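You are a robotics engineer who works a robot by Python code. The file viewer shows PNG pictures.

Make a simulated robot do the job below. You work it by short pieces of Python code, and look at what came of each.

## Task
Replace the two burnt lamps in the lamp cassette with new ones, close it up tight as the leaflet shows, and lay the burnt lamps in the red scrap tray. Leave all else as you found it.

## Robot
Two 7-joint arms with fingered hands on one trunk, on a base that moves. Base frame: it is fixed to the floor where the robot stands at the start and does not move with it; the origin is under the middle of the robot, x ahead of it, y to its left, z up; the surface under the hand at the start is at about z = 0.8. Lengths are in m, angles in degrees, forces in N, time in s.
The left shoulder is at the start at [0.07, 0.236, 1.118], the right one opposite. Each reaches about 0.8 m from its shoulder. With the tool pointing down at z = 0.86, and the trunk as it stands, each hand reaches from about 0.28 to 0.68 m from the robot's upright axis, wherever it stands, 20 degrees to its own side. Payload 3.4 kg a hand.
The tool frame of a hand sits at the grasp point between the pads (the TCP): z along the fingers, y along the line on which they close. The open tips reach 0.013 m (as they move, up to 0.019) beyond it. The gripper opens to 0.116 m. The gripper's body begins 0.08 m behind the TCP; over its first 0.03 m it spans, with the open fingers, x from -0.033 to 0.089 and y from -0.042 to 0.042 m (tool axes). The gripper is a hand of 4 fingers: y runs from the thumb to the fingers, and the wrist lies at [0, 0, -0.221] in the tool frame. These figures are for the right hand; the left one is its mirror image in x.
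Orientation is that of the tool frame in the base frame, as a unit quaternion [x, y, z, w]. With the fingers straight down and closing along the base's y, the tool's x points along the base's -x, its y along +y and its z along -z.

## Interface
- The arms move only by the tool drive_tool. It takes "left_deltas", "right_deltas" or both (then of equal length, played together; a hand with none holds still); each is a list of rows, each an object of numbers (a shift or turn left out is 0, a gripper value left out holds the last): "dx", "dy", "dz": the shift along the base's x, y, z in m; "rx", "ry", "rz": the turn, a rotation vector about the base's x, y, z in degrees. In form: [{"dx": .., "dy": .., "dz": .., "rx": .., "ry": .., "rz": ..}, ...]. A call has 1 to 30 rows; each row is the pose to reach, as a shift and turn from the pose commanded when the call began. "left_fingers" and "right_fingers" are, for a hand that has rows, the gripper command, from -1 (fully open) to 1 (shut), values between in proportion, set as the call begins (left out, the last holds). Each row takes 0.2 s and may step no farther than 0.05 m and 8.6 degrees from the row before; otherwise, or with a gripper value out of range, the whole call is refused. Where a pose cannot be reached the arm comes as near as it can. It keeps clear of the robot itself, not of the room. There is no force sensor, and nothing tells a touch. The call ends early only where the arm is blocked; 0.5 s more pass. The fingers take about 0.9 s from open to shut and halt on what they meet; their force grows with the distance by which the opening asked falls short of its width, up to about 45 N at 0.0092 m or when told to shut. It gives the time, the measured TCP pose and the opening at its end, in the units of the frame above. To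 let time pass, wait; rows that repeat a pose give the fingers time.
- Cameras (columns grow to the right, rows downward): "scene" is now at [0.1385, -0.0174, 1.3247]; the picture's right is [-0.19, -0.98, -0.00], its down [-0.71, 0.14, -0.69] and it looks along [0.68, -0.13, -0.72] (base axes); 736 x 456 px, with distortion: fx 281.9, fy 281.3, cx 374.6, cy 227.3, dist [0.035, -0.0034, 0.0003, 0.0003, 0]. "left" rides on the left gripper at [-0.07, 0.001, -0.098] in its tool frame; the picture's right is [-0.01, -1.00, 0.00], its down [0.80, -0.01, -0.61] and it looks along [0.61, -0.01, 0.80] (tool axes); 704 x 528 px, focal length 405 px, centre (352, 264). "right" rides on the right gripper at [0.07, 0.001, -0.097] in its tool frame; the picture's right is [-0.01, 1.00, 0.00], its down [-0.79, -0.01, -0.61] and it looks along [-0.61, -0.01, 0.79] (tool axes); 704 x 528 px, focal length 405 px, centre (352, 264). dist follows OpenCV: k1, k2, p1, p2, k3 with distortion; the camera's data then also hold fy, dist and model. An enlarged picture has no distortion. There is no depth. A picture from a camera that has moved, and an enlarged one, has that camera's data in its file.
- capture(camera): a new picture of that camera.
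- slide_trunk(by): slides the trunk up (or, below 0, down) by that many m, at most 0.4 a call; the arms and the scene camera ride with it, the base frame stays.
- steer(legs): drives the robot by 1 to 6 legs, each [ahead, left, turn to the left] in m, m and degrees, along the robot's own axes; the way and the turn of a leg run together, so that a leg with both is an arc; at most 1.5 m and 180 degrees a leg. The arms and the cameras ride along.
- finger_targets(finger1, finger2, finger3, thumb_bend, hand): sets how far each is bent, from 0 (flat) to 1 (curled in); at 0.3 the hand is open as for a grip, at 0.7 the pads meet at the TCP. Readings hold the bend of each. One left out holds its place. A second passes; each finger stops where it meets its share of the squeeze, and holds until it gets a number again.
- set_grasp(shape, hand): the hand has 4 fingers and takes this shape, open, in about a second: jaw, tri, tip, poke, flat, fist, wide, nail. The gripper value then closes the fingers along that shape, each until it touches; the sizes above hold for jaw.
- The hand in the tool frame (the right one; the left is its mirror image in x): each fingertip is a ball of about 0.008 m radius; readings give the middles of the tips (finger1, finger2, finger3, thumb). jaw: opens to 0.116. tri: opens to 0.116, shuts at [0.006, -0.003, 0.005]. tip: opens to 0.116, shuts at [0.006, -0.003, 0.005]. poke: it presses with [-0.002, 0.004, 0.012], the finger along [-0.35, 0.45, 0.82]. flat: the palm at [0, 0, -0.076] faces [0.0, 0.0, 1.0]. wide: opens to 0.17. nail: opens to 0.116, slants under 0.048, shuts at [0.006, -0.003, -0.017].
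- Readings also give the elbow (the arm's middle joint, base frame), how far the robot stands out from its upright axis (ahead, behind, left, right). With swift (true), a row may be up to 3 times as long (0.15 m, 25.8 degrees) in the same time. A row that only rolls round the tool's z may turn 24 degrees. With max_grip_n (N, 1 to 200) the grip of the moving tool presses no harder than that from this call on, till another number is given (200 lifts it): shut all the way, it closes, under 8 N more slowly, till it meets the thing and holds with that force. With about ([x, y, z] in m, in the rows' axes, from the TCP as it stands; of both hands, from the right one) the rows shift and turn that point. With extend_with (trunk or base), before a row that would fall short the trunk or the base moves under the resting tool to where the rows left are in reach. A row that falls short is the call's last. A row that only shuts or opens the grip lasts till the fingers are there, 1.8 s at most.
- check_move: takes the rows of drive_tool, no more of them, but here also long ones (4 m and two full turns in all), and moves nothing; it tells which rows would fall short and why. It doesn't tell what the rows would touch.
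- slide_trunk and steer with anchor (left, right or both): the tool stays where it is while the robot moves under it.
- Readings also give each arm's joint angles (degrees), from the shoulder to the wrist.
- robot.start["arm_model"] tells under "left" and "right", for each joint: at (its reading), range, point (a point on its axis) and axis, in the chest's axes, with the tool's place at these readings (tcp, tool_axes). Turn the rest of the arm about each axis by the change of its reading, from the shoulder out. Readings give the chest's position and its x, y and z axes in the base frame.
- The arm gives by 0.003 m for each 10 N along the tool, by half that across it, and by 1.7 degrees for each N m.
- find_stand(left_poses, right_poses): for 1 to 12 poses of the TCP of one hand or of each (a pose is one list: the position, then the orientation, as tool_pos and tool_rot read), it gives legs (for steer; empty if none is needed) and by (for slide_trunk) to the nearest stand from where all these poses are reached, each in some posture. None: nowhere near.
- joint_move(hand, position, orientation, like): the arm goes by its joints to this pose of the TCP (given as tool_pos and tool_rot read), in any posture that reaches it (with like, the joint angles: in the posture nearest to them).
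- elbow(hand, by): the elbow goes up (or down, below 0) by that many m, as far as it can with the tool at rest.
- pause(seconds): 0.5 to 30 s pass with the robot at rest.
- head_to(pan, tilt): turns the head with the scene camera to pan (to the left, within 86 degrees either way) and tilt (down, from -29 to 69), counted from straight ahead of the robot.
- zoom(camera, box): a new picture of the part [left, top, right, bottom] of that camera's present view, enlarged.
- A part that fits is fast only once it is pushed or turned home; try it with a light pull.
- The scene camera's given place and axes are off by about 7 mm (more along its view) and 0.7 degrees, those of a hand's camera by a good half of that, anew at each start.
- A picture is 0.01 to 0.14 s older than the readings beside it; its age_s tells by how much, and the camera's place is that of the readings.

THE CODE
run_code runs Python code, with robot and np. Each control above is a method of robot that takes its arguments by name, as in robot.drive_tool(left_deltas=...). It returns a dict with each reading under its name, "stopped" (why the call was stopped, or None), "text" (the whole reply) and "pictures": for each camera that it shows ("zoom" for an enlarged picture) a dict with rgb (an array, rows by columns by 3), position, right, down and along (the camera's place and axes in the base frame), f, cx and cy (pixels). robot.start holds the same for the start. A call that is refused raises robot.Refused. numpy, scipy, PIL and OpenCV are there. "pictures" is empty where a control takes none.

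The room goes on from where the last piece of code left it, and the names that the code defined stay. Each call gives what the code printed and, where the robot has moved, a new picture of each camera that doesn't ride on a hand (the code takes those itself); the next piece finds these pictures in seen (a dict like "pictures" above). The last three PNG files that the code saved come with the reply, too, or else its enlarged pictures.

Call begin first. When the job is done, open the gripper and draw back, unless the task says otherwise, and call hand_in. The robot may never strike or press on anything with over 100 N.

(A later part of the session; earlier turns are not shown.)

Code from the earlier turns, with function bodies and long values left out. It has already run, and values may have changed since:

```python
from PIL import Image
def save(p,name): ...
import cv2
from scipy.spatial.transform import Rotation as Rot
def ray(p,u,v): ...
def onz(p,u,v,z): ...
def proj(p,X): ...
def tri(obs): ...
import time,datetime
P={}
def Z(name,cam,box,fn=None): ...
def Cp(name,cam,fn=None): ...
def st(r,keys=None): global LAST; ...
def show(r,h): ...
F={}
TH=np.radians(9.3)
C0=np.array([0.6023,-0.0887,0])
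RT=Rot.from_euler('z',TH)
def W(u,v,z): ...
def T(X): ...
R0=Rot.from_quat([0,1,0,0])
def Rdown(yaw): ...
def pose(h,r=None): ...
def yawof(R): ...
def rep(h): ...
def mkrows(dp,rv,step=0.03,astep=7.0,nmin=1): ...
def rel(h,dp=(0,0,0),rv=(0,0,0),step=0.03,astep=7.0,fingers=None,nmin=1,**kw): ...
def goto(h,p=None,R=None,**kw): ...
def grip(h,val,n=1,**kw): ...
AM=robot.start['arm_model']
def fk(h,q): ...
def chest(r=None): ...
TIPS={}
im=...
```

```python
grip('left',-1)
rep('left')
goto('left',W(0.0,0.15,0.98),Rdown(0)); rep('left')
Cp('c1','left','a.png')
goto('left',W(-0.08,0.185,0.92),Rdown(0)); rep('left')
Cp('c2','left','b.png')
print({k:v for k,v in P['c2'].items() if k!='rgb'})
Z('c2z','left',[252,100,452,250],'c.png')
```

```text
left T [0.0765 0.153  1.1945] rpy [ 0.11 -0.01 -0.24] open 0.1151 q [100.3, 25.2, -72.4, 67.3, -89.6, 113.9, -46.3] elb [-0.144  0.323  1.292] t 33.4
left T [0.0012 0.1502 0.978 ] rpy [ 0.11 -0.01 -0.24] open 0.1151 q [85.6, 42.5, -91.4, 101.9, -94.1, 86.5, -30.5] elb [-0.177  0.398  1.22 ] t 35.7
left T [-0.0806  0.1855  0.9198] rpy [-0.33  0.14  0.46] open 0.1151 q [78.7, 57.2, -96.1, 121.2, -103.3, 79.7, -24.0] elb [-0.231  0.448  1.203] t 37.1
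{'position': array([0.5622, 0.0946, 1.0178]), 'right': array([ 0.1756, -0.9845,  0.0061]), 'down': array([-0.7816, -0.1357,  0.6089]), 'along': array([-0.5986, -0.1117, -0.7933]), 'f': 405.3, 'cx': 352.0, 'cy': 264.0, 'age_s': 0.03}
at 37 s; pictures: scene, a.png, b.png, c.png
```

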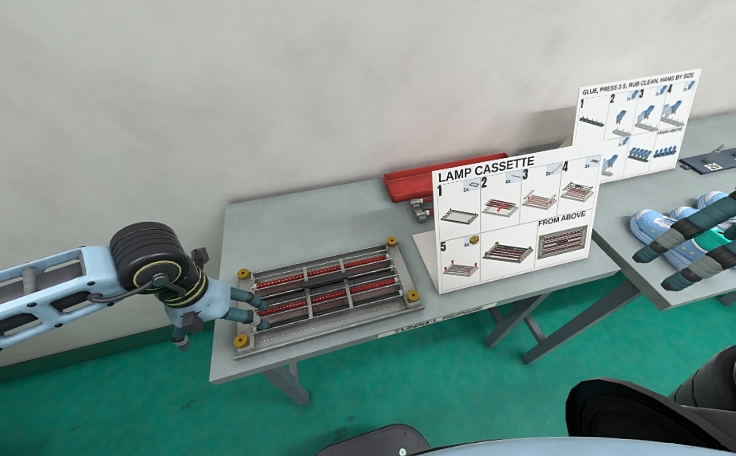

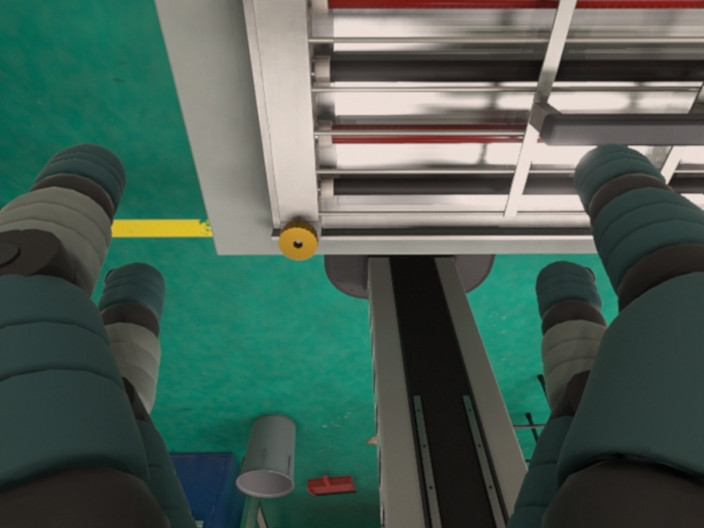

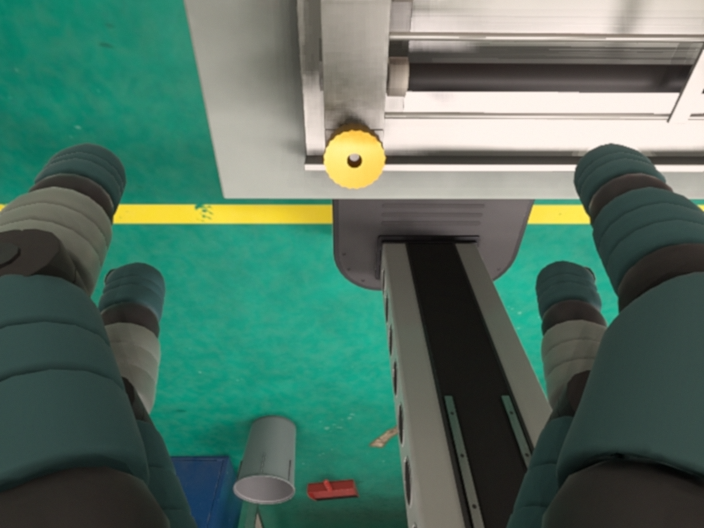

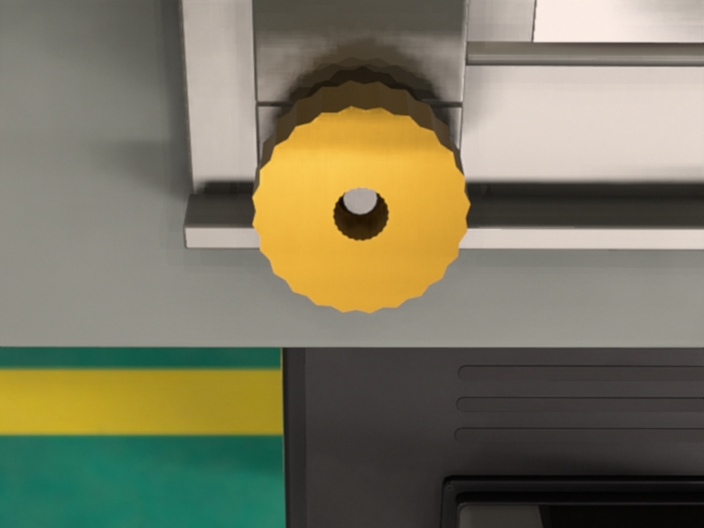

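```python
CMD={h:pose(h) for h in ['left','right']}
def sync(h): CMD[h]=pose(h)
def rel(h,dp=(0,0,0),rv=(0,0,0),step=0.03,astep=7.0,fingers=None,nmin=1,**kw):
    dp=np.asarray(dp,float);rv=np.asarray(rv,float)
    rows,n=mkrows(dp,rv,step,astep,nmin)
    k=int(np.ceil(n/30))
    for j in range(k):
        rows,_=mkrows(dp/k,rv/k,step,astep,int(np.ceil(nmin/k)))
        a={h+'_deltas':rows}
        if fingers is not None: a[h+'_fingers']=float(fingers)
        r=st(robot.drive_tool(**a,**kw))
        p,R=CMD[h]; dR=Rot.from_rotvec(rv/k,degrees=True)
        ab=np.array(kw.get('about',[0,0,0]),float)
        CMD[h]=(p+dp/k+ab-dR.apply(ab),dR*R)
        if r['stopped']:
            print(r['text'][:600]); sync(h); raise RuntimeError('stopped')
    return r
def goto(h,p=None,R=None,**kw):
    p0,Rc=CMD[h]
    dp=np.zeros(3) if p is None else np.asarray(p)-p0
    rv=np.zeros(3) if R is None else (R*Rc.inv()).as_rotvec(degrees=True)
    return rel(h,dp,rv,**kw)
def err(h):
    p,R=pose(h);p0,Rc=CMD[h]
    return RT.inv().apply(p-p0)*1000,RT.inv().apply((R*Rc.inv()).as_rotvec(degrees=True))
def rep(h):
    p,R=pose(h);e=err(h); print(h,'T',T(p),'rpy',yawof(R).round(1),'err mm',e[0].round(1),e[1].round(2),'open',LAST[h+'_opening'],'q',LAST[h+'_joint angles'],'t',LAST['time_s'])
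def zoomat(name,cam,X,half,fn=None,base=None):
    b=base or Cp('_tmp',cam)
    u,v=proj(b,X)[0]; Hh,Ww=b['rgb'].shape[:2]
    hw=half; hh=half*Hh/Ww
    u=np.clip(u,hw,Ww-hw);v=np.clip(v,hh,Hh-hh)
    return Z(name,cam,[u-hw,v-hh,u+hw,v+hh],fn)
def sheet(names,fn,cols=3,scale=0.6):
    ims=[cv2.resize(np.asarray(P[n]['rgb'] if isinstance(n,str) else n).astype(np.uint8),(int(704*scale),int(528*scale)),interpolation=cv2.INTER_AREA) for n in names]
    while len(ims)%cols: ims.append(np.zeros_like(ims[0]))
    Image.fromarray(np.vstack([np.hstack(ims[i:i+cols]) for i in range(0,len(ims),cols)])).save(fn)
NUT={'FL':W(-0.08,0.185,0.856),'BL':W(0.08,0.185,0.856),'FR':W(-0.08,-0.185,0.856),'BR':W(0.08,-0.185,0.856)}
t0=time.time()
CAL=[]
for i,(du,dv,z,yaw) in enumerate([(0,0,0.88,0),(0,0,0.88,60),(0,0,0.88,120),(0,0,0.88,175),(0,0,0.94,175),(0.0,0.0,0.94,90),(0,0,0.94,0),(0,0,0.94,-60),(0,0,0.88,-60),(0,0,0.88,-120),(0,0,0.94,-120),(0.08,-0.03,0.93,-30)]):
    goto('left',W(-0.08+du,0.185+dv,z),Rdown(yaw)); rep('left')
    zoomat('cal%d'%i,'left',NUT['FL'],70); P['cal%d'%i]['tool']=pose('left'); CAL.append(('cal%d'%i,'FL'))
sheet([c[0] for c in CAL],'a.png',cols=4,scale=0.5)
print(time.time()-t0)
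```

```text
left T [-0.0799  0.1863  0.8809] rpy [ 0.2  0.1 -0.1] err mm [0.1 1.3 0.9] [ 0.24  0.1  -0.12] open 0.1151 q [74.5, 54.6, -98.6, 117.6, -108.3, 75.9, -24.0] t 38.5
left T [-0.0785  0.1839  0.881 ] rpy [ 0.3  0.1 59.9] err mm [ 1.5 -1.1  1. ] [ 0.11  0.31 -0.08] open 0.1151 q [70.6, 54.8, -94.0, 117.3, -109.2, 77.9, 35.2] t 41.0
left T [-0.0795  0.1843  0.8805] rpy [  0.2  -0.2 119.9] err mm [ 0.5 -0.7  0.5] [ 0.04  0.25 -0.12] open 0.1151 q [66.6, 55.0, -89.7, 117.4, -110.5, 79.7, 94.2] t 43.4
left T [-0.079   0.1828  0.8814] rpy [  0.1  -0.3 175.1] err mm [ 1.  -2.2  1.4] [-0.07  0.36  0.06] open 0.1151 q [63.0, 54.9, -85.4, 117.3, -111.6, 81.6, 148.6] t 45.6
left T [-0.0799  0.1855  0.9404] rpy [  0.2  -0.2 174.8] err mm [0.1 0.5 0.4] [-0.2   0.26 -0.17] open 0.1151 q [67.9, 57.0, -80.3, 122.1, -104.5, 88.6, 149.3] t 46.7
left T [-0.0783  0.1838  0.9413] rpy [ 0.2 -0.3 89.9] err mm [ 1.7 -1.2  1.3] [ 0.26  0.22 -0.06] open 0.1151 q [71.9, 56.8, -84.6, 121.9, -103.6, 87.1, 65.1] t 49.9
left T [-0.0792  0.184   0.9401] rpy [ 0.4  0.1 -0.2] err mm [ 0.8 -1.   0.1] [ 0.35  0.09 -0.24] open 0.1151 q [76.4, 57.0, -90.0, 122.1, -102.5, 84.7, -24.3] t 53.0
left T [-0.0806  0.1846  0.9429] rpy [  0.2   0.2 -60. ] err mm [-0.6 -0.4  2.9] [ 0.25 -0.04  0.03] open 0.1151 q [77.7, 57.1, -91.2, 122.3, -102.1, 84.1, -83.8] t 55.4
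left T [-0.0813  0.1847  0.8815] rpy [  0.1   0.3 -59.7] err mm [-1.3 -0.3  1.5] [0.32 0.06 0.29] open 0.1151 q [71.8, 54.9, -96.1, 117.9, -109.7, 77.0, -83.8] t 56.5
left T [-0.0799  0.1841  0.8809] rpy [  -0.1   -0.1 -120. ] err mm [ 0.1 -0.9  0.9] [-0.05  0.1   0.02] open 0.1151 q [74.7, 54.7, -99.3, 117.5, -108.5, 75.1, -143.9] t 58.8
left T [-0.0806  0.1837  0.9413] rpy [   0.    0. -120.] err mm [-0.6 -1.3  1.3] [-0.   -0.    0.02] open 0.1151 q [83.1, 57.3, -97.1, 122.5, -100.2, 81.1, -143.5] t 59.8
left T [0.0002 0.154  0.9312] rpy [ -0.    0.2 -30. ] err mm [ 0.2 -1.   1.2] [ 0.08  0.22 -0.03] open 0.1151 q [78.8, 42.4, -91.4, 100.2, -99.8, 82.8, -61.4] t 63.0
52.42501878738403
at 63 s; pictures: scene, a.png
```

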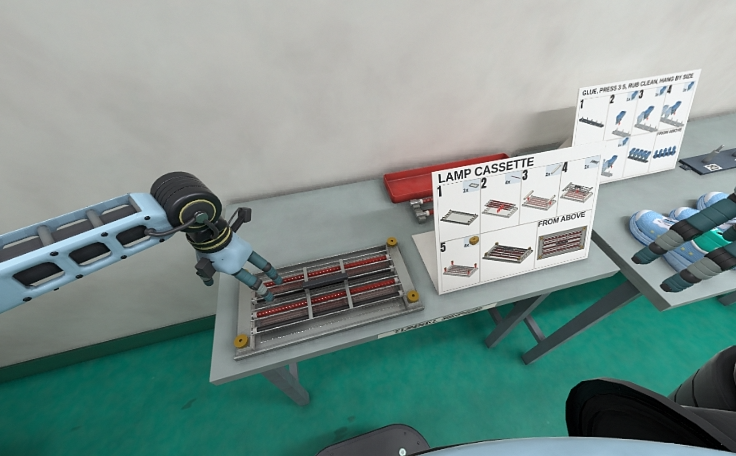

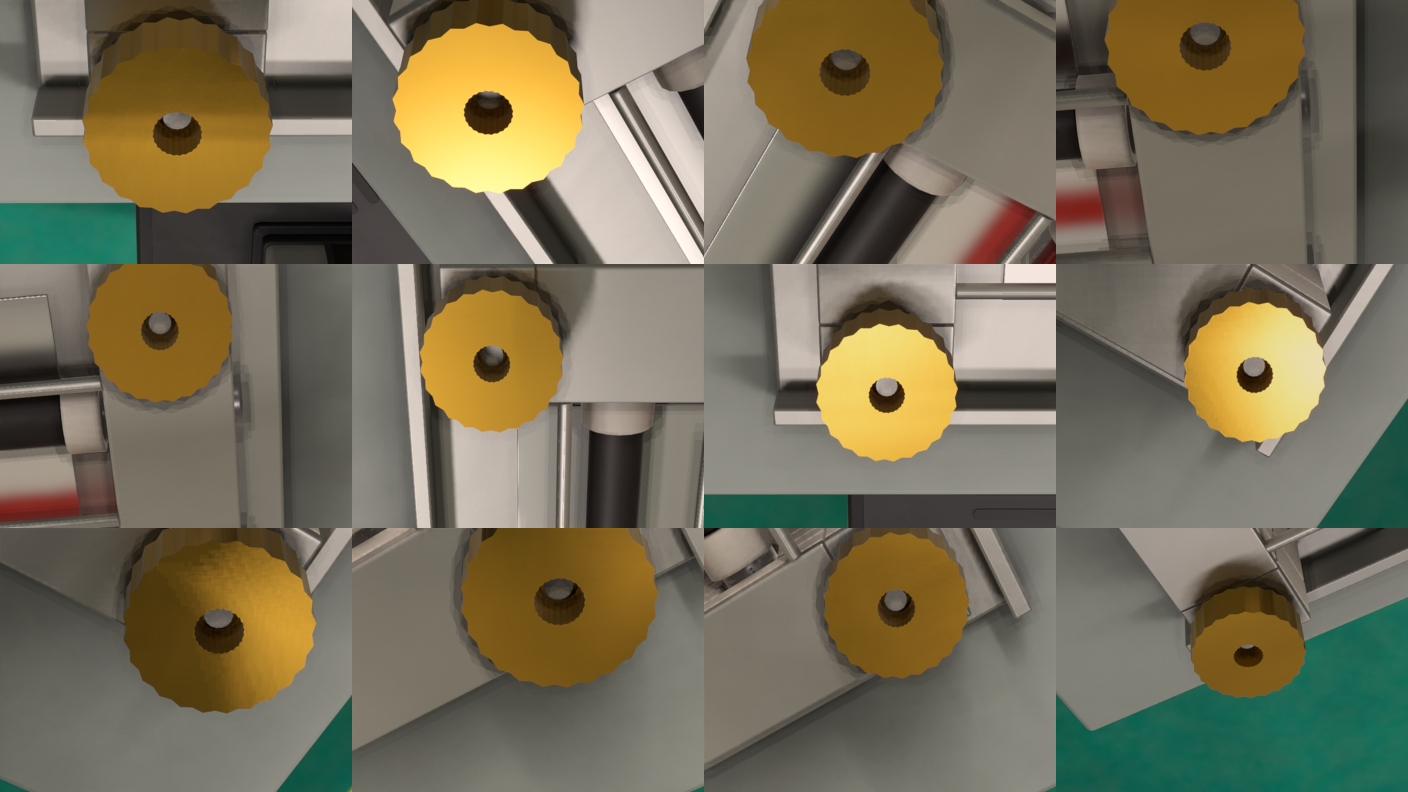

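```python
from scipy.optimize import least_squares, minimize
from scipy.ndimage import map_coordinates, gaussian_filter
def fitcircle(p,u,v,z,rad,search=10,draw=None):
    im=np.asarray(p['rgb']).astype(float); im=np.log(gaussian_filter(im,(1,1,0))+15)
    X=onz(p,u,v,z); a=np.linspace(0,2*np.pi,72,endpoint=False); c=np.stack([np.cos(a),np.sin(a),0*a],1)
    off=proj(p,X+rad*c)-proj(p,X); nn=off/np.linalg.norm(off,axis=1,keepdims=True)
    def sc(x):
        q=np.array([u+x[0],v+x[1]])+off*x[2]
        i=q-1.5*nn;o=q+1.5*nn
        d=np.stack([map_coordinates(im[...,k],[o[:,1],o[:,0]],order=1,mode='nearest')-map_coordinates(im[...,k],[i[:,1],i[:,0]],order=1,mode='nearest') for k in range(3)],1)
        return -np.mean(np.sqrt(np.linalg.norm(d,axis=1)))
    best=min(((sc([dx,dy,s]),dx,dy,s) for dx in range(-search,search+1,2) for dy in range(-search,search+1,2) for s in (0.92,1,1.08)))
    x=minimize(sc,best[1:],method='Nelder-Mead',options=dict(initial_simplex=np.array(best[1:])+np.vstack([np.zeros(3),np.diag([1,1,0.04])]),xatol=0.02)).x
    return u+x[0],v+x[1],x[2]*rad,np.array([u+x[0],v+x[1]])+off*x[2]
g=[(177,133),(488,113),(845,73),(1205,46),(160,330),(491,363),(887,395),(1254,374),(219,631),(559,601),(896,607),(1248,656)]
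OBS=[]
for i,(x,y) in enumerate(g):
    u=(x%352)*2;v=(y%264)*2
    u,v,rad,q=fitcircle(P['cal%d'%i],u,v,0.856,0.0033,6); OBS.append(('cal%d'%i,'FL',u,v)); print(i,round(u,1),round(v,1),round(rad*1000,2),T(onz(P['cal%d'%i],u,v,0.856)))
def nuthole(p,z=0.856):
    hsv=cv2.cvtColor(np.asarray(p['rgb']).astype(np.uint8),cv2.COLOR_RGB2HSV)
    m=((hsv[...,0]>12)&(hsv[...,0]<32)&(hsv[...,1]>100)&(hsv[...,2]>35)).astype(np.uint8)
    return m
views=[('BL',0.08,0.185,0.89,0),('BL',0.08,0.185,0.89,90),('BL',0.08,0.185,0.89,170),('BL',0.08,0.185,0.89,-90)]
names=[]
for i,(n,u,v,z,yaw) in enumerate(views):
    if i==3: goto('left',W(u,v,z),Rdown(40))
    goto('left',W(u,v,z),Rdown(yaw)); rep('left')
    k='calB%d'%i; zoomat(k,'left',NUT[n],90); P[k]['tool']=pose('left'); names.append(k)
sheet(names,'a.png',cols=4,scale=0.5)
```

```text
0 354.2 267.8 3.3 [-0.0803  0.1847  0.856 ]
1 272.4 225.8 3.25 [-0.0831  0.1903  0.856 ]
2 281.4 145.4 3.3 [-0.0886  0.1904  0.856 ]
3 298.0 93.0 3.29 [-0.0928  0.1823  0.856 ]
4 319.3 134.2 3.29 [-0.092   0.1829  0.856 ]
5 279.0 199.9 3.26 [-0.0866  0.1907  0.856 ]
6 365.1 262.5 3.25 [-0.08    0.1839  0.856 ]
7 397.0 221.8 3.25 [-0.0816  0.1794  0.856 ]
8 438.2 206.8 3.3 [-0.0827  0.1782  0.856 ]
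9 414.5 147.7 3.3 [-0.088   0.1797  0.856 ]
10 384.3 160.9 3.29 [-0.0871  0.1781  0.856 ]
11 384.4 255.8 3.26 [-0.0809  0.1814  0.856 ]
left T [0.0804 0.1832 0.891 ] rpy [ 0.1 -0.1 -0. ] err mm [ 0.4 -1.8  1. ] [ 0.1  -0.12 -0.01] open 0.1151 q [75.1, 33.4, -90.0, 73.9, -100.0, 78.6, -48.3] t 64.7
left T [0.0809 0.1862 0.891 ] rpy [ 0.3 -0.2 89.9] err mm [0.9 1.2 1. ] [ 0.19  0.31 -0.13] open 0.1151 q [74.6, 33.4, -88.2, 73.8, -100.5, 80.2, 41.0] t 67.8
left T [0.08   0.1837 0.8908] rpy [ -0.    0.1 169.9] err mm [ 0.  -1.3  0.8] [-0.02 -0.11 -0.1 ] open 0.1151 q [71.5, 33.6, -83.7, 74.6, -103.9, 81.9, 121.1] t 70.8
left T [0.0814 0.1839 0.892 ] rpy [ -0.1  -0.2 -90.1] err mm [ 1.4 -1.1  2. ] [-0.24  0.1  -0.06] open 0.1151 q [77.5, 33.4, -93.5, 73.8, -97.1, 77.0, -138.4] t 79.7
at 80 s; pictures: scene, a.png
```

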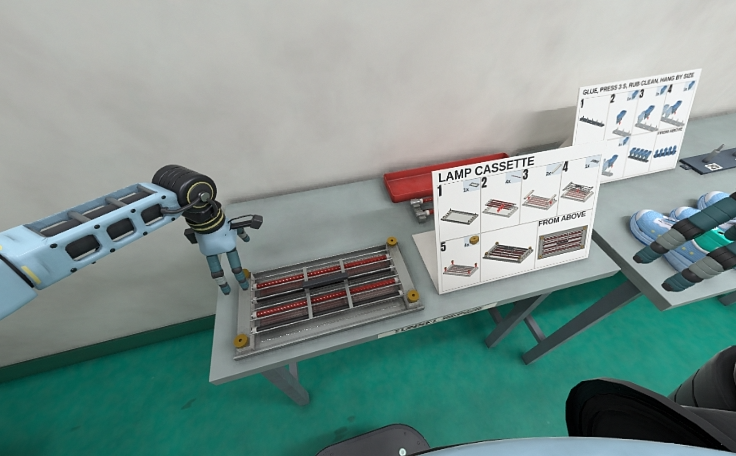

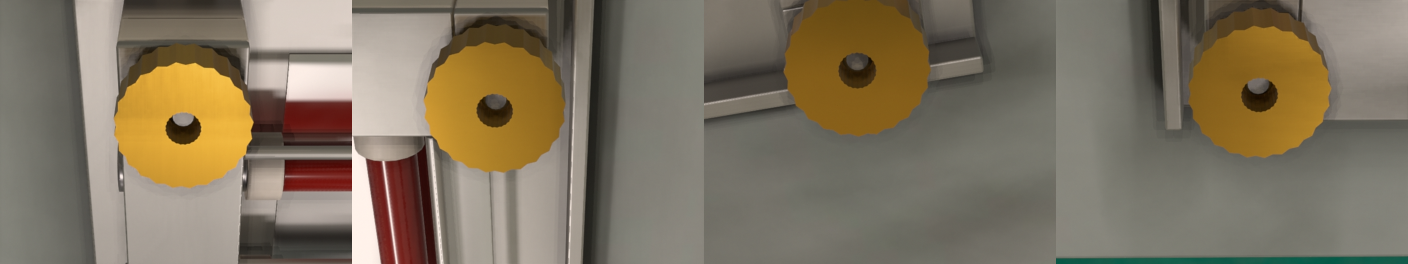

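```python
for i,(x,y) in enumerate([(183,128),(494,110),(857,71),(1259,95)]):
    k='calB%d'%i;u,v,rad,q=fitcircle(P[k],(x%352)*2,(y%264)*2,0.856,0.0033,6); OBS.append((k,'BL',u,v))
for k,_,_,_ in OBS[:4]:
    p,R=P[k]['tool']; print(R.inv().apply(P[k]['position']-p),R.inv().apply(P[k]['along']))
goto('left',W(0.0,0.185,0.94),Rdown(0))
names=[]
def Rt(rx,ry,yaw): return RT*Rot.from_euler('xy',[rx,ry],degrees=True)*Rot.from_euler('z',yaw,degrees=True)*R0
for i,(n,u,v,z,rx,ry,yaw) in enumerate([('BL',0.08,0.185,0.92,0,-30,0),('BL',0.08,0.2,0.93,-25,-10,0),('BL',0.08,0.17,0.93,20,-10,0),('FL',-0.06,0.185,0.92,0,20,0),('FL',-0.08,0.2,0.93,-25,0,0),('FL',-0.08,0.185,0.92,0,-25,0)]):
    goto('left',W(u,v,z),Rt(rx,ry,yaw)); rep('left')
    k='calC%d'%i; zoomat(k,'left',NUT[n],90); P[k]['tool']=pose('left'); names.append(k)
sheet(names,'a.png',cols=3,scale=0.5)
```

```text
[-0.0692 -0.0007 -0.0965] [ 0.607  -0.0067  0.7946]
[-0.0703  0.0017 -0.0975] [ 0.6069 -0.0045  0.7948]
[-0.0712 -0.0005 -0.0972] [ 0.6066 -0.0036  0.795 ]
[-0.0704  0.0006 -0.0964] [ 0.6063 -0.0028  0.7952]
left T [0.0807 0.1843 0.9211] rpy [  0.4 -29.7  -0.5] err mm [ 0.7 -0.7  1.1] [ 0.35  0.34 -0.31] open 0.1151 q [74.3, 49.5, -93.6, 106.5, -132.6, 64.8, -22.1] t 84.4
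left T [0.0806 0.2003 0.9314] rpy [-25.  -10.1  -0.1] err mm [0.6 0.3 1.4] [ 0.  -0.1 -0.1] open 0.1151 q [71.4, 53.3, -83.5, 86.6, -82.8, 59.8, -64.8] t 86.1
left T [0.0802 0.169  0.9331] rpy [ 20.2 -10.2  -0.2] err mm [ 0.2 -1.   3.1] [ 0.2  -0.15 -0.19] open 0.1151 q [85.1, 25.6, -101.2, 82.0, -111.7, 88.4, -28.5] t 88.1
left T [-0.059   0.1838  0.9218] rpy [ 0.3 20.  -0.4] err mm [ 1.  -1.2  1.8] [ 0.27 -0.04 -0.5 ] open 0.1151 q [77.5, 44.2, -92.9, 95.9, -84.8, 91.9, -38.5] t 89.8
left T [-0.0802  0.1986  0.9316] rpy [-24.6  -0.4  -0.2] err mm [-0.2 -1.4  1.6] [ 0.41 -0.36 -0.18] open 0.1151 q [68.7, 74.5, -86.9, 120.3, -85.2, 60.4, -49.6] t 91.5
left T [-0.0776  0.1852  0.9204] rpy [  0.1 -24.8  -0. ] err mm [2.4 0.2 0.4] [ 0.07  0.19 -0.  ] open 0.1151 q [68.5, 64.6, -96.1, 138.7, -140.5, 76.0, -8.0] t 93.3
at 93 s; pictures: scene, a.png
```

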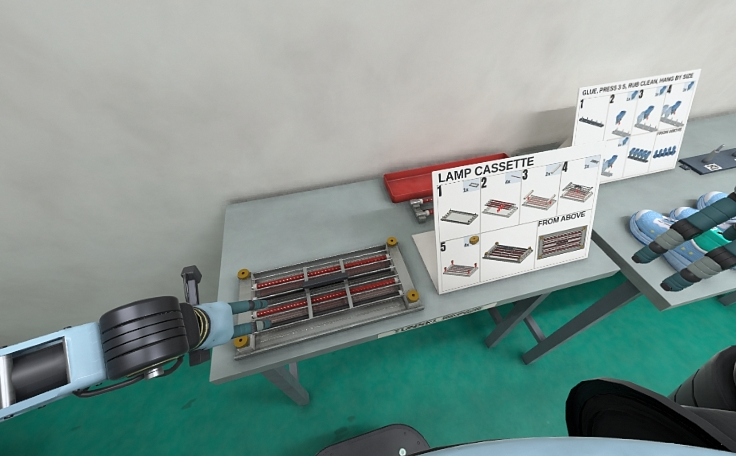

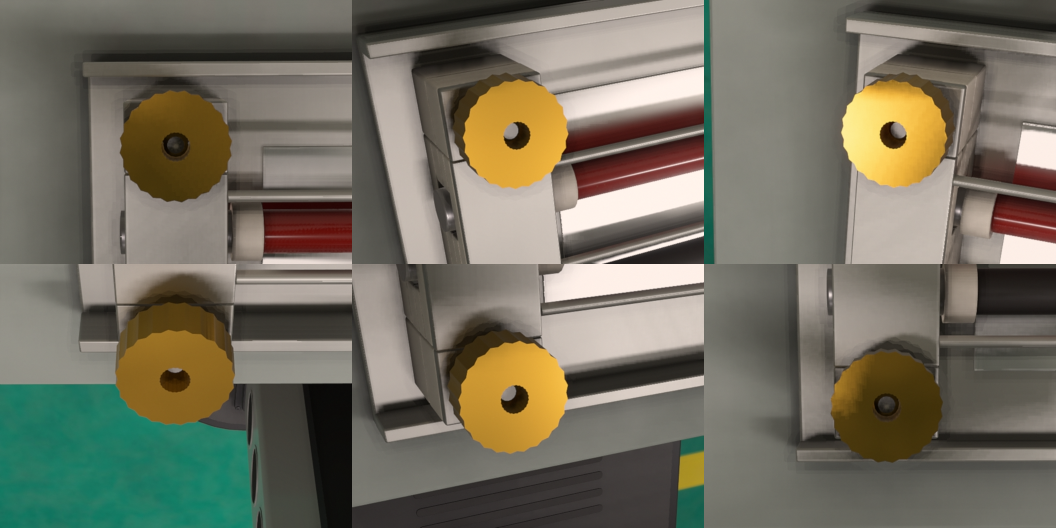

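```python
for i,(n,x,y) in enumerate([('BL',176,146),('BL',516,135),('BL',893,135),('FL',175,379),('FL',515,400),('FL',887,407)]):
    k='calC%d'%i;u,v,rad,q=fitcircle(P[k],(x%352)*2,(y%264)*2,0.856,0.0033,4); OBS.append((k,n,u,v))
DEL={'left':np.zeros(6),'right':np.zeros(6),'scene':np.zeros(6)}
def corr(p,d):
    M=np.stack([p['right'],p['down'],p['along']],1).astype(float)
    U,_,Vt=np.linalg.svd(M);M=U@Vt
    q=dict(p);q['position']=np.array(p['position'])+M@d[:3]
    M2=M@Rot.from_rotvec(d[3:6]).as_matrix();q['right'],q['down'],q['along']=M2.T
    return q
def res(x):
    L={'FL':x[6:9],'BL':x[9:12]};out=[]
    for k,n,u,v in OBS:
        q=corr(P[k],x[:6]);d=np.linalg.norm(L[n]-q['position'])
        out+=list((proj(q,L[n])[0]-[u,v])/q['f']*d*1000)
    return np.r_[out,x[:3]/0.004*0.2,x[3:6]/0.007*0.2]
sol=least_squares(res,np.r_[np.zeros(6),NUT['FL'],NUT['BL']],x_scale=0.001)
print(sol.x[:3]*1000,np.degrees(sol.x[3:6]),T(sol.x[6:9]),T(sol.x[9:12]))
print(res(sol.x)[:-6].reshape(-1,2).round(2).T)
cov=np.linalg.inv(sol.jac.T@sol.jac)*np.var(res(sol.x));print(np.sqrt(np.diag(cov))*1000)
rel_p=[];rel_R=[]
for k,_,_,_ in OBS:
    p,R=P[k]['tool'];q=corr(P[k],np.zeros(6));rel_p.append(R.inv().apply(q['position']-p));rel_R.append(R.inv()*Rot.from_matrix(np.stack([q['right'],q['down'],q['along']],1)))
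print(np.mean(rel_p,0),np.std(rel_p,0))
MOUNT={'left':(np.mean(rel_p,0),Rot.concatenate(rel_R).mean())}
print(MOUNT['left'][1].as_matrix().T,np.std([(r*MOUNT['left'][1].inv()).as_rotvec(degrees=True) for r in rel_R],0))
```

```text
[0.0755 1.3555 9.6533] [0.1831 0.105  0.7047] [-0.0858  0.184   0.8497] [0.0745 0.1834 0.8489]
[[ 0.19  0.17 -1.43  1.65  0.37 -0.43 -1.19  0.18 -0.9  -0.36  0.57 -0.05 -0.45 -0.1   1.03 -0.17  1.11  0.7  -0.14  0.43  0.14 -1.36]
 [-0.6   0.69  0.86  0.68  0.02  0.76 -0.24 -0.14  0.28 -1.32 -0.44 -0.21 -0.29 -0.61  0.43 -0.44  0.33  0.35  0.16  0.04 -0.64  0.39]]
[0.8587 0.9045 1.3613 4.8975 5.2983 6.3085 0.1885 0.1824 0.8037 0.2766 0.2629 0.9491]
[-0.0697  0.0005 -0.0971] [0.001  0.0009 0.0007]
[[-0.0088 -1.      0.0003]
 [ 0.7947 -0.0072 -0.607 ]
 [ 0.607  -0.0051  0.7947]] [0.0682 0.0699 0.0763]
at 93 s; pictures: none, as the robot has not moved
```

```python
goto('left',W(-0.08,0.185,0.92),Rdown(0))
t0=time.time()
for i in range(6):
    r=st(robot.pause(seconds=0.5)); p=Cp('_t','left'); print(r['left_tool_pos'],r['left_tool_rot'],p['position'],p['along'],r['left_fingertips'][0])
for i in range(4):
    r=rel('left'); p=Cp('_t','left'); print(r['left_tool_pos'],r['left_tool_rot'],p['position'],p['along'],r['time_s'])
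print(time.time()-t0, CMD['left'][0])
```

```text
[0.4953, 0.0805, 0.9211] [-0.08, 0.997, 0.002, 0.0] [0.5629 0.092  1.0183] [-0.5985 -0.0972 -0.7951] [-0.0186, 0.0665, 0.0048]
[0.4954, 0.0806, 0.921] [-0.08, 0.997, 0.002, 0.0] [0.563  0.0921 1.0182] [-0.5986 -0.0973 -0.7951] [-0.0186, 0.0665, 0.0048]
[0.4954, 0.0807, 0.9211] [-0.08, 0.997, 0.002, 0.0] [0.563  0.0922 1.0182] [-0.5985 -0.0973 -0.7951] [-0.0186, 0.0665, 0.0048]
[0.4953, 0.0807, 0.9211] [-0.08, 0.997, 0.002, 0.0] [0.5628 0.0922 1.0183] [-0.5984 -0.0973 -0.7952] [-0.0186, 0.0665, 0.0048]
[0.4951, 0.0806, 0.9212] [-0.08, 0.997, 0.002, 0.0] [0.5627 0.092  1.0184] [-0.5982 -0.0972 -0.7953] [-0.0186, 0.0665, 0.0048]
[0.4951, 0.0805, 0.9212] [-0.08, 0.997, 0.002, 0.0] [0.5627 0.092  1.0184] [-0.5982 -0.0972 -0.7954] [-0.0186, 0.0665, 0.0048]
[0.4953, 0.0807, 0.9211] [-0.08, 0.997, 0.002, 0.0] [0.5629 0.0922 1.0182] [-0.5985 -0.0973 -0.7951] 98.0
[0.4951, 0.0805, 0.9212] [-0.08, 0.997, 0.002, 0.0] [0.5627 0.092  1.0184] [-0.5983 -0.0971 -0.7953] 98.3
[0.4953, 0.0807, 0.9211] [-0.08, 0.997, 0.002, 0.0] [0.5629 0.0922 1.0182] [-0.5985 -0.0973 -0.7951] 98.6
[0.4951, 0.0806, 0.9212] [-0.08, 0.997, 0.002, 0.0] [0.5627 0.092  1.0184] [-0.5983 -0.0971 -0.7953] 98.9
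15.012747049331665 [0.4935 0.0809 0.92  ]
at 99 s; pictures: scene
```

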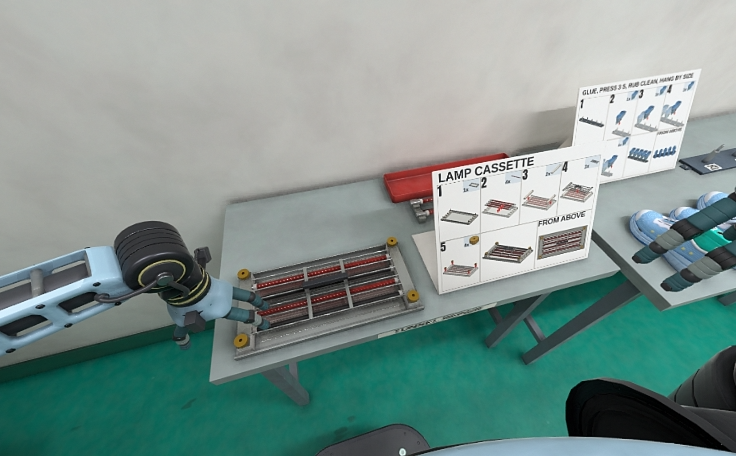

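```python
for i,(du,dv,z,yaw) in enumerate([(0,0,0.88,0),(0,0,0.88,60),(0,0,0.88,120),(0,0,0.88,175),(0,0,0.94,175),(0.0,0.0,0.94,90),(0,0,0.94,0),(0,0,0.94,-60),(0,0,0.88,-60),(0,0,0.88,-120),(0,0,0.94,-120),(0.08,-0.03,0.93,-30)]):
    P['cal%d'%i]['cmd']=(W(-0.08+du,0.185+dv,z),Rdown(yaw))
for i,(n,u,v,z,yaw) in enumerate(views): P['calB%d'%i]['cmd']=(W(u,v,z),Rdown(yaw))
for i,(n,u,v,z,rx,ry,yaw) in enumerate([('BL',0.08,0.185,0.92,0,-30,0),('BL',0.08,0.2,0.93,-25,-10,0),('BL',0.08,0.17,0.93,20,-10,0),('FL',-0.06,0.185,0.92,0,20,0),('FL',-0.08,0.2,0.93,-25,0,0),('FL',-0.08,0.185,0.92,0,-25,0)]):
    P['calC%d'%i]['cmd']=(W(u,v,z),Rt(rx,ry,yaw))
def camfrom(p,tp,tR,h='left'):
    q=dict(p);q['position']=tp+tR.apply(MOUNT[h][0]);q['right'],q['down'],q['along']=(tR*MOUNT[h][1]).as_matrix().T;return q
def toolfrompic(p,h='left'):
    q=corr(p,np.zeros(6));R=Rot.from_matrix(np.stack([q['right'],q['down'],q['along']],1))*MOUNT[h][1].inv()
    return q['position']-R.apply(MOUNT[h][0]),R
def fuse(p,w,h='left'):
    ps=[p['cmd'],p['tool'],toolfrompic(p,h)];w=np.array(w,float)/np.sum(w)
    R=Rot.concatenate([x[1] for x in ps]).mean(w)
    m=np.array([0,0,-0.05])
    return sum(wi*(x[0]+x[1].apply(m)) for wi,x in zip(w,ps))-R.apply(m),R
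for w in [(1,0,0),(0,1,0),(0,0,1),(0,1,1),(1,1,1),(2,1,1),(4,1,1)]:
    PP={k:camfrom(P[k],*fuse(P[k],w)) for k,_,_,_ in OBS}
    def res(x):
        L={'FL':x[6:9],'BL':x[9:12]};out=[]
        for k,n,u,v in OBS:
            q=corr(PP[k],x[:6]);d=np.linalg.norm(L[n]-q['position'])
            out+=list((proj(q,L[n])[0]-[u,v])/q['f']*d*1000)
        return np.r_[out,x[:3]/0.004*0.2,x[3:6]/0.007*0.2]
    sol=least_squares(res,np.r_[np.zeros(6),NUT['FL'],NUT['BL']],x_scale=0.001)
    print(w,np.std(res(sol.x)[:-6]).round(3),(sol.x[:3]*1000).round(2),np.degrees(sol.x[3:6]).round(2),T(sol.x[6:9]),T(sol.x[9:12]))
```

```text
(1, 0, 0) 0.512 [0.65 2.29 9.03] [ 0.51 -0.13  0.71] [-0.0858  0.1843  0.848 ] [0.0739 0.1848 0.8492]
(0, 1, 0) 0.586 [1.88 2.38 8.85] [ 0.41 -0.47  0.26] [-0.0855  0.1839  0.85  ] [0.0742 0.1843 0.8498]
(0, 0, 1) 0.664 [0.08 1.36 9.65] [0.18 0.1  0.7 ] [-0.0858  0.184   0.8497] [0.0745 0.1834 0.8489]
(0, 1, 1) 0.473 [0.98 1.87 9.25] [ 0.3  -0.19  0.48] [-0.0856  0.1839  0.8498] [0.0743 0.1839 0.8494]
(1, 1, 1) 0.351 [0.88 2.   9.17] [ 0.36 -0.17  0.56] [-0.0857  0.1841  0.8492] [0.0742 0.1842 0.8493]
(2, 1, 1) 0.34 [0.82 2.07 9.14] [ 0.4  -0.16  0.6 ] [-0.0857  0.1841  0.8489] [0.0741 0.1843 0.8493]
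(4, 1, 1) 0.369 [0.77 2.14 9.1 ] [ 0.43 -0.15  0.64] [-0.0857  0.1842  0.8486] [0.0741 0.1845 0.8492]
at 99 s; pictures: none, as the robot has not moved
```

```python
DEL['left']=np.r_[np.array([0.85,2.05,9.15])/1000,np.radians([0.38,-0.165,0.58])]
def fin(p,h):
    p['cmd']=CMD[h];p['tool']=pose(h);p['tips']=np.array(LAST[h+'_fingertips'])
    tp,tR=fuse(p,p.get('w',(1.5,1,1)),h);p['fused']=(tp,tR)
    p['raw']={k:p[k] for k in ['position','right','down','along']}
    q=corr(camfrom(p,tp,tR,h),DEL[h]);p.update(q);return p
def shot(name,h='left',X=None,half=90,fn=None,w=(1.5,1,1)):
    b=Cp(name,h);b['w']=w;fin(b,h)
    if X is not None:
        P[name+'_full']=b
        p=zoomat(name,h,X,half,base=b);p['w']=w;fin(p,h);b=p
    if fn: save(b,fn)
    return b
def overlay(p,polys=(),pts=(),fn=None,col=(0,255,0)):
    im=np.ascontiguousarray(np.asarray(p['rgb']).astype(np.uint8)).copy()
    for X in polys:
        q=proj(p,X);cv2.polylines(im,[np.round(q*16).astype(np.int32)],False,col,1,cv2.LINE_AA,4)
    for X in pts:
        q=proj(p,X)[0];cv2.drawMarker(im,(int(round(q[0])),int(round(q[1]))),(255,0,255),cv2.MARKER_CROSS,12,1)
    if fn: Image.fromarray(im).save(fn)
    return im
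def circ(X,r,n=(0,0,1)):
    n=np.array(n,float);n/=np.linalg.norm(n);a=np.cross(n,[0.3,0.8,0.1]);a/=np.linalg.norm(a);b=np.cross(n,a);t=np.linspace(0,2*np.pi,40)
    return np.array(X)+r*(np.outer(np.cos(t),a)+np.outer(np.sin(t),b))
def tipcircles(p):
    tp,tR=p['fused'];return [circ(tp+tR.apply(t),0.008,tp+tR.apply(t)-p['position']) for t in p['tips']]
grip('left',0.45)
p=shot('t1',X=W(-0.08,0.185,0.92),half=160); overlay(p,tipcircles(p),fn='a.png'); print(p['tips'],LAST['left_opening'])
grip('left',-1)
goto('left',W(-0.03,0.215,0.90),Rdown(90))
goto('left',W(-0.03,0.235,0.885),Rt(-25,0,90)); rep('left')
p=shot('e1',X=W(-0.06,0.195,0.825),half=170,fn='b.png')
goto('left',W(0.02,0.235,0.885),Rt(-25,0,90)); rep('left')
p=shot('e2',X=W(0.04,0.195,0.825),half=170,fn='c.png')
```

```text
[[-0.019   0.0223  0.004 ]
 [ 0.0191  0.0233  0.0038]
 [ 0.0181 -0.0227  0.0036]
 [-0.0183 -0.0232  0.0053]] 0.0315
left T [-0.0285  0.2342  0.887 ] rpy [-0.  24.8 90. ] err mm [ 1.5 -0.8  2. ] [ 0.16 -0.03  0.01] open 0.1155 q [59.2, 67.4, -79.8, 102.2, -82.8, 61.3, 27.2] t 106.7
left T [0.0203 0.2341 0.8876] rpy [ 0.2 25.1 90. ] err mm [ 0.3 -0.9  2.6] [-0.14  0.16 -0.03] open 0.1155 q [61.5, 58.5, -78.1, 88.6, -80.8, 65.8, 22.6] t 107.7
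at 108 s; pictures: scene, a.png, b.png, c.png
```

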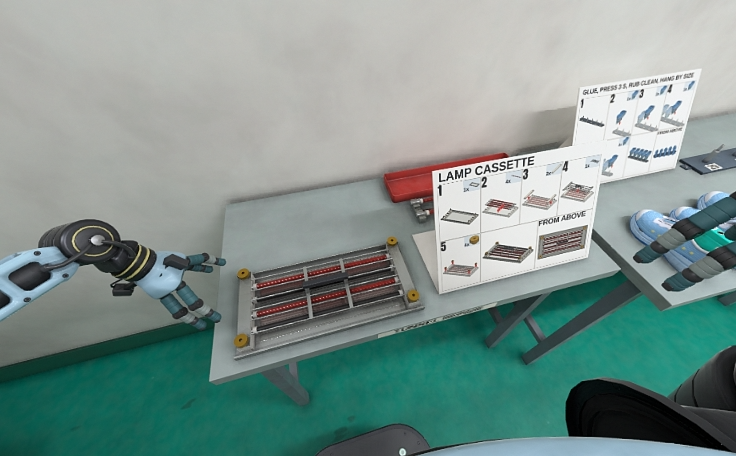

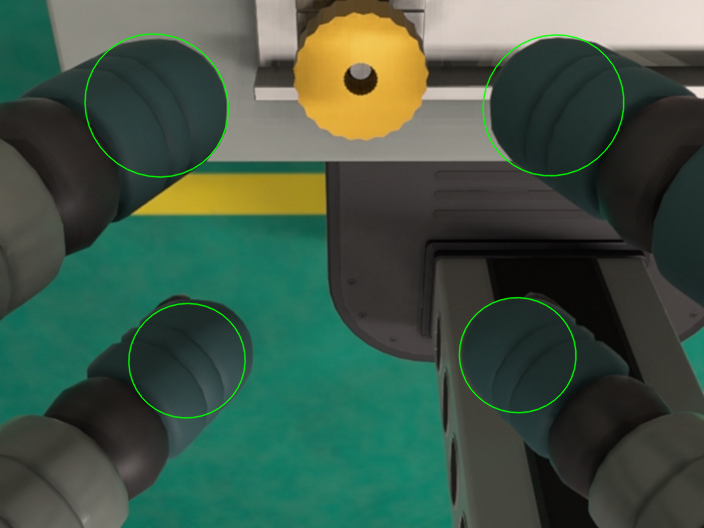

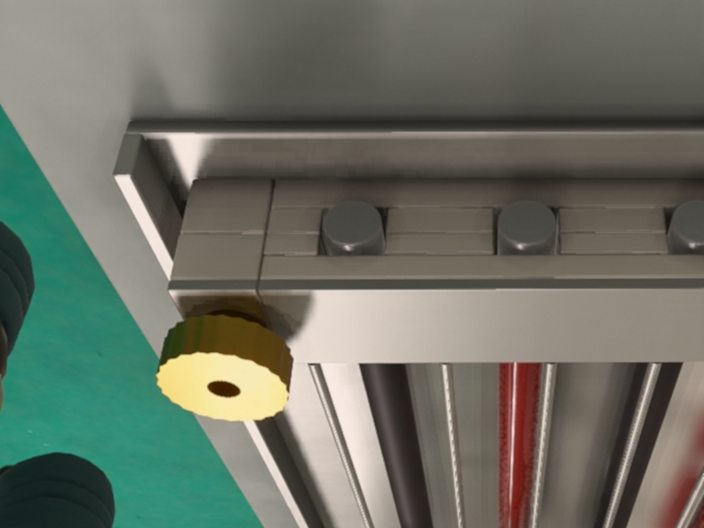

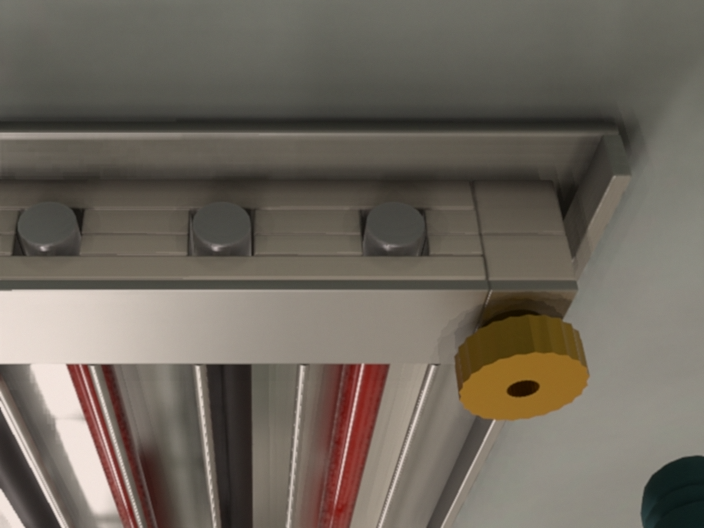

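```python
def onv(p,u,v,vv):
    o,d=ray(p,u,v);o=T(o);d=RT.inv().apply(d);return o+d*(vv-o[1])/d[1]
def onu(p,u,v,uu):
    o,d=ray(p,u,v);o=T(o);d=RT.inv().apply(d);return o+d*(uu-o[0])/d[0]
def onzT(p,u,v,z): return T(onz(p,u,v,z))
e1,e2=P['e1'],P['e2']
print('notch2 bottom-left',[T(x) if i==0 else x for i,x in enumerate(tri([(e1,495,208),(e2,17,208)]))])
print('nut',onzT(e1,224,389,0.849),onzT(e2,523,388,0.849))
print('nut side', onv(e1,228,352,0.1842+0.013),onv(e1,230,315,0.1842+0.013))
for n,(u,v) in dict(blockbottom=(193,180),split=(182,232),bartop=(171,280),platetop=(168,290),notch1a=(323,208),notch1b=(387,208),notch1top=(319,255),notch1topb=(386,255),n2a=(495,208),n2b=(559,208)).items(): print(n,onv(e1,u,v,0.1952))
for n,(u,v) in dict(blockbottom=(553,180),split=(566,234),bartop=(575,281),platetop=(578,291),n3a=(190,209),n3b=(255,209),n4a=(361,209),n4b=(426,209)).items(): print(n,onv(e2,u,v,0.1952))
print('plate inner edge',onzT(e1,500,363,0.832),onzT(e1,500,289,0.832))
print('base corner',onzT(e1,128,127,0.8),onzT(e2,618,126,0.8))
goto('left',W(0.0,0.18,0.95),Rdown(90))
p=shot('h1',X=W(0,0.0,0.86),half=200,fn='a.png')
goto('left',W(0.0,0.05,0.95),Rdown(0))
goto('left',W(0.0,0.0,0.92),Rdown(0));rep('left')
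p=shot('h2',fn='b.png')
goto('left',W(0.0,0.0,0.92),Rdown(170));rep('left')
p=shot('h3',fn='c.png')
```

```text
notch2 bottom-left [array([-0.0303,  0.1982,  0.8125]), [0.0002, 0.0002]]
nut [-0.0859  0.1845  0.849 ] [0.0747 0.185  0.849 ]
nut side [-0.0815  0.1972  0.8487] [-0.0824  0.1972  0.8399]
blockbottom [-0.0969  0.1952  0.8013]
split [-0.0966  0.1952  0.8164]
bartop [-0.0966  0.1952  0.8294]
platetop [-0.0967  0.1952  0.832 ]
notch1a [-0.0674  0.1952  0.8097]
notch1b [-0.0536  0.1952  0.8098]
notch1top [-0.067   0.1952  0.8229]
notch1topb [-0.053   0.1952  0.8229]
n2a [-0.0303  0.1952  0.8099]
n2b [-0.0165  0.1952  0.8099]
blockbottom [0.0856 0.1952 0.8011]
split [0.0858 0.1952 0.8169]
bartop [0.0854 0.1952 0.8296]
platetop [0.0856 0.1952 0.8322]
n3a [0.0058 0.1952 0.8096]
n3b [0.0199 0.1952 0.8096]
n4a [0.0428 0.1952 0.8097]
n4b [0.0568 0.1952 0.8097]
plate inner edge [-0.0294  0.1687  0.832 ] [-0.0293  0.1952  0.832 ]
base corner [-0.1062  0.2084  0.8   ] [0.0951 0.2087 0.8   ]
left T [-0.0004 -0.0018  0.9206] rpy [ 0.2  0.1 -0. ] err mm [-0.4 -1.8  0.6] [ 0.24  0.1  -0.01] open 0.1155 q [77.2, 13.9, -91.1, 82.5, -101.8, 84.5, -20.6] t 113.3
left T [-0.0002  0.0008  0.9205] rpy [  0.2  -0.1 169.8] err mm [-0.2  0.8  0.5] [-0.21  0.15 -0.22] open 0.1155 q [69.7, 14.1, -81.1, 83.2, -109.8, 90.9, 147.3] t 118.9
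at 119 s; pictures: scene, a.png, b.png, c.png
```

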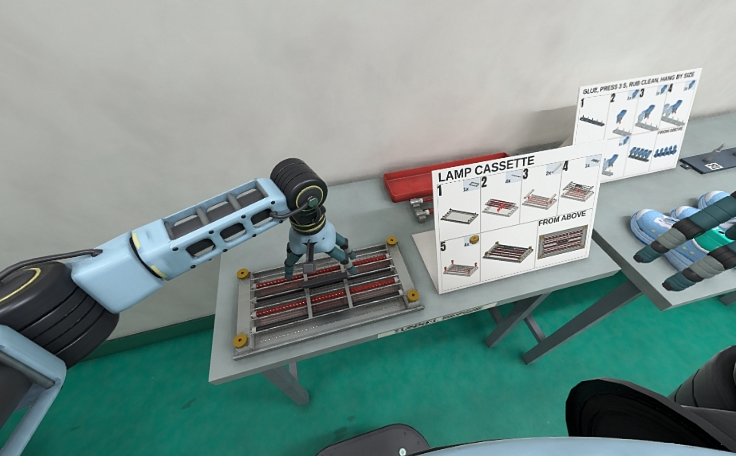

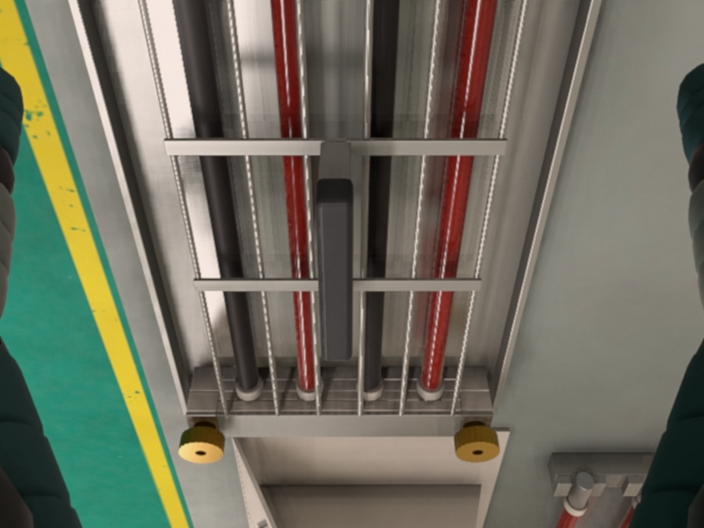

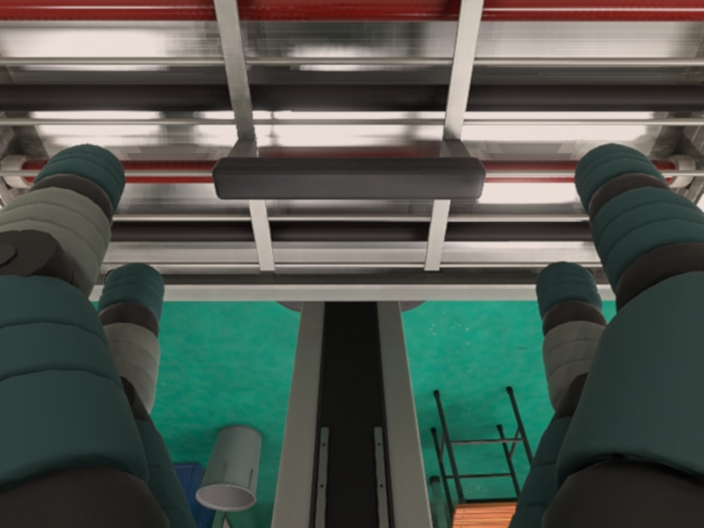

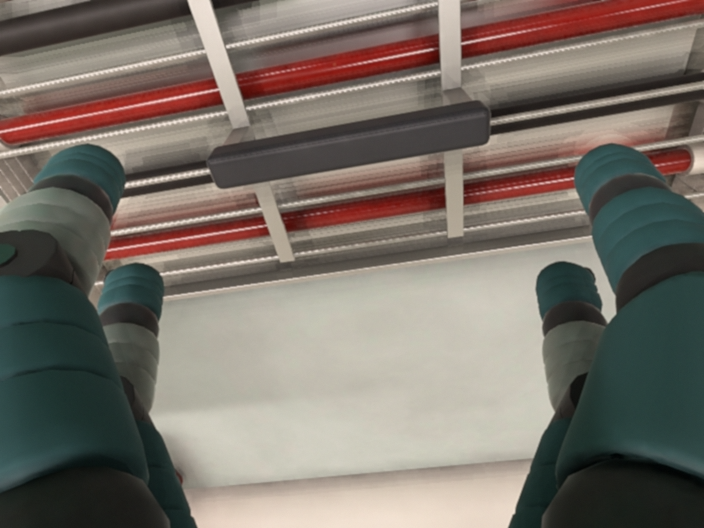

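```python
E=[];ER=[]
for k,p in P.items():
    if 'cmd' in p and not k.endswith('_full'):
        raw=dict(p);raw.update(p.get('raw',{}))
        for tp,tR in [p['tool'],toolfrompic(raw)]:
            E.append(RT.inv().apply(tp-p['cmd'][0]));ER.append(p['cmd'][1].inv().apply((tR*p['cmd'][1].inv()).as_rotvec(degrees=True)))
E=np.array(E);ER=np.array(ER);print(len(E),E.mean(0)*1000,E.std(0)*1000,ER.mean(0),ER.std(0))
b=RT.apply(E.mean(0));CMD['left']=(CMD['left'][0]+b,CMD['left'][1]*Rot.from_rotvec(ER.mean(0),degrees=True))
NUT['FL']=W(-0.0857,0.1841,0.849)+0.43*b;NUT['BL']=W(0.0742,0.1843,0.849)+0.43*b
for n,(u,v) in dict(FR=(200,453),BR=(478,453)).items(): print(n,onzT(P['h1'],u,v,0.849))
print('handle top',T(tri([(P['h2'],349,186),(P['h3'],353,157)])[0]))
Z('w1','scene',[230,135,370,290],'a.png')
goto('left',W(-0.086,-0.14,0.90),Rdown(90));rep('left')
shot('fr1',X=W(-0.086,-0.186,0.849),half=90,fn='b.png')
Z('w2','scene',[300,130,520,300],'c.png')
```

```text
56 [ 0.4333 -0.7123  1.3219] [0.8628 0.8972 0.7377] [-0.1575 -0.0234  0.0916] [0.1448 0.1883 0.1384]
FR [-0.088  -0.1845  0.849 ]
BR [ 0.0721 -0.1848  0.849 ]
handle top [-0.0056  0.001   0.8727]
left T [-0.0864 -0.1402  0.9012] rpy [ 0.1 -0.2 89.9] err mm [-0.4 -0.2  1.2] [ 0.25  0.06 -0.13] open 0.1155 q [71.4, -9.8, -91.8, 72.6, -107.8, 86.0, 83.4] t 121.9
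at 122 s; pictures: scene, a.png, b.png, c.png
```

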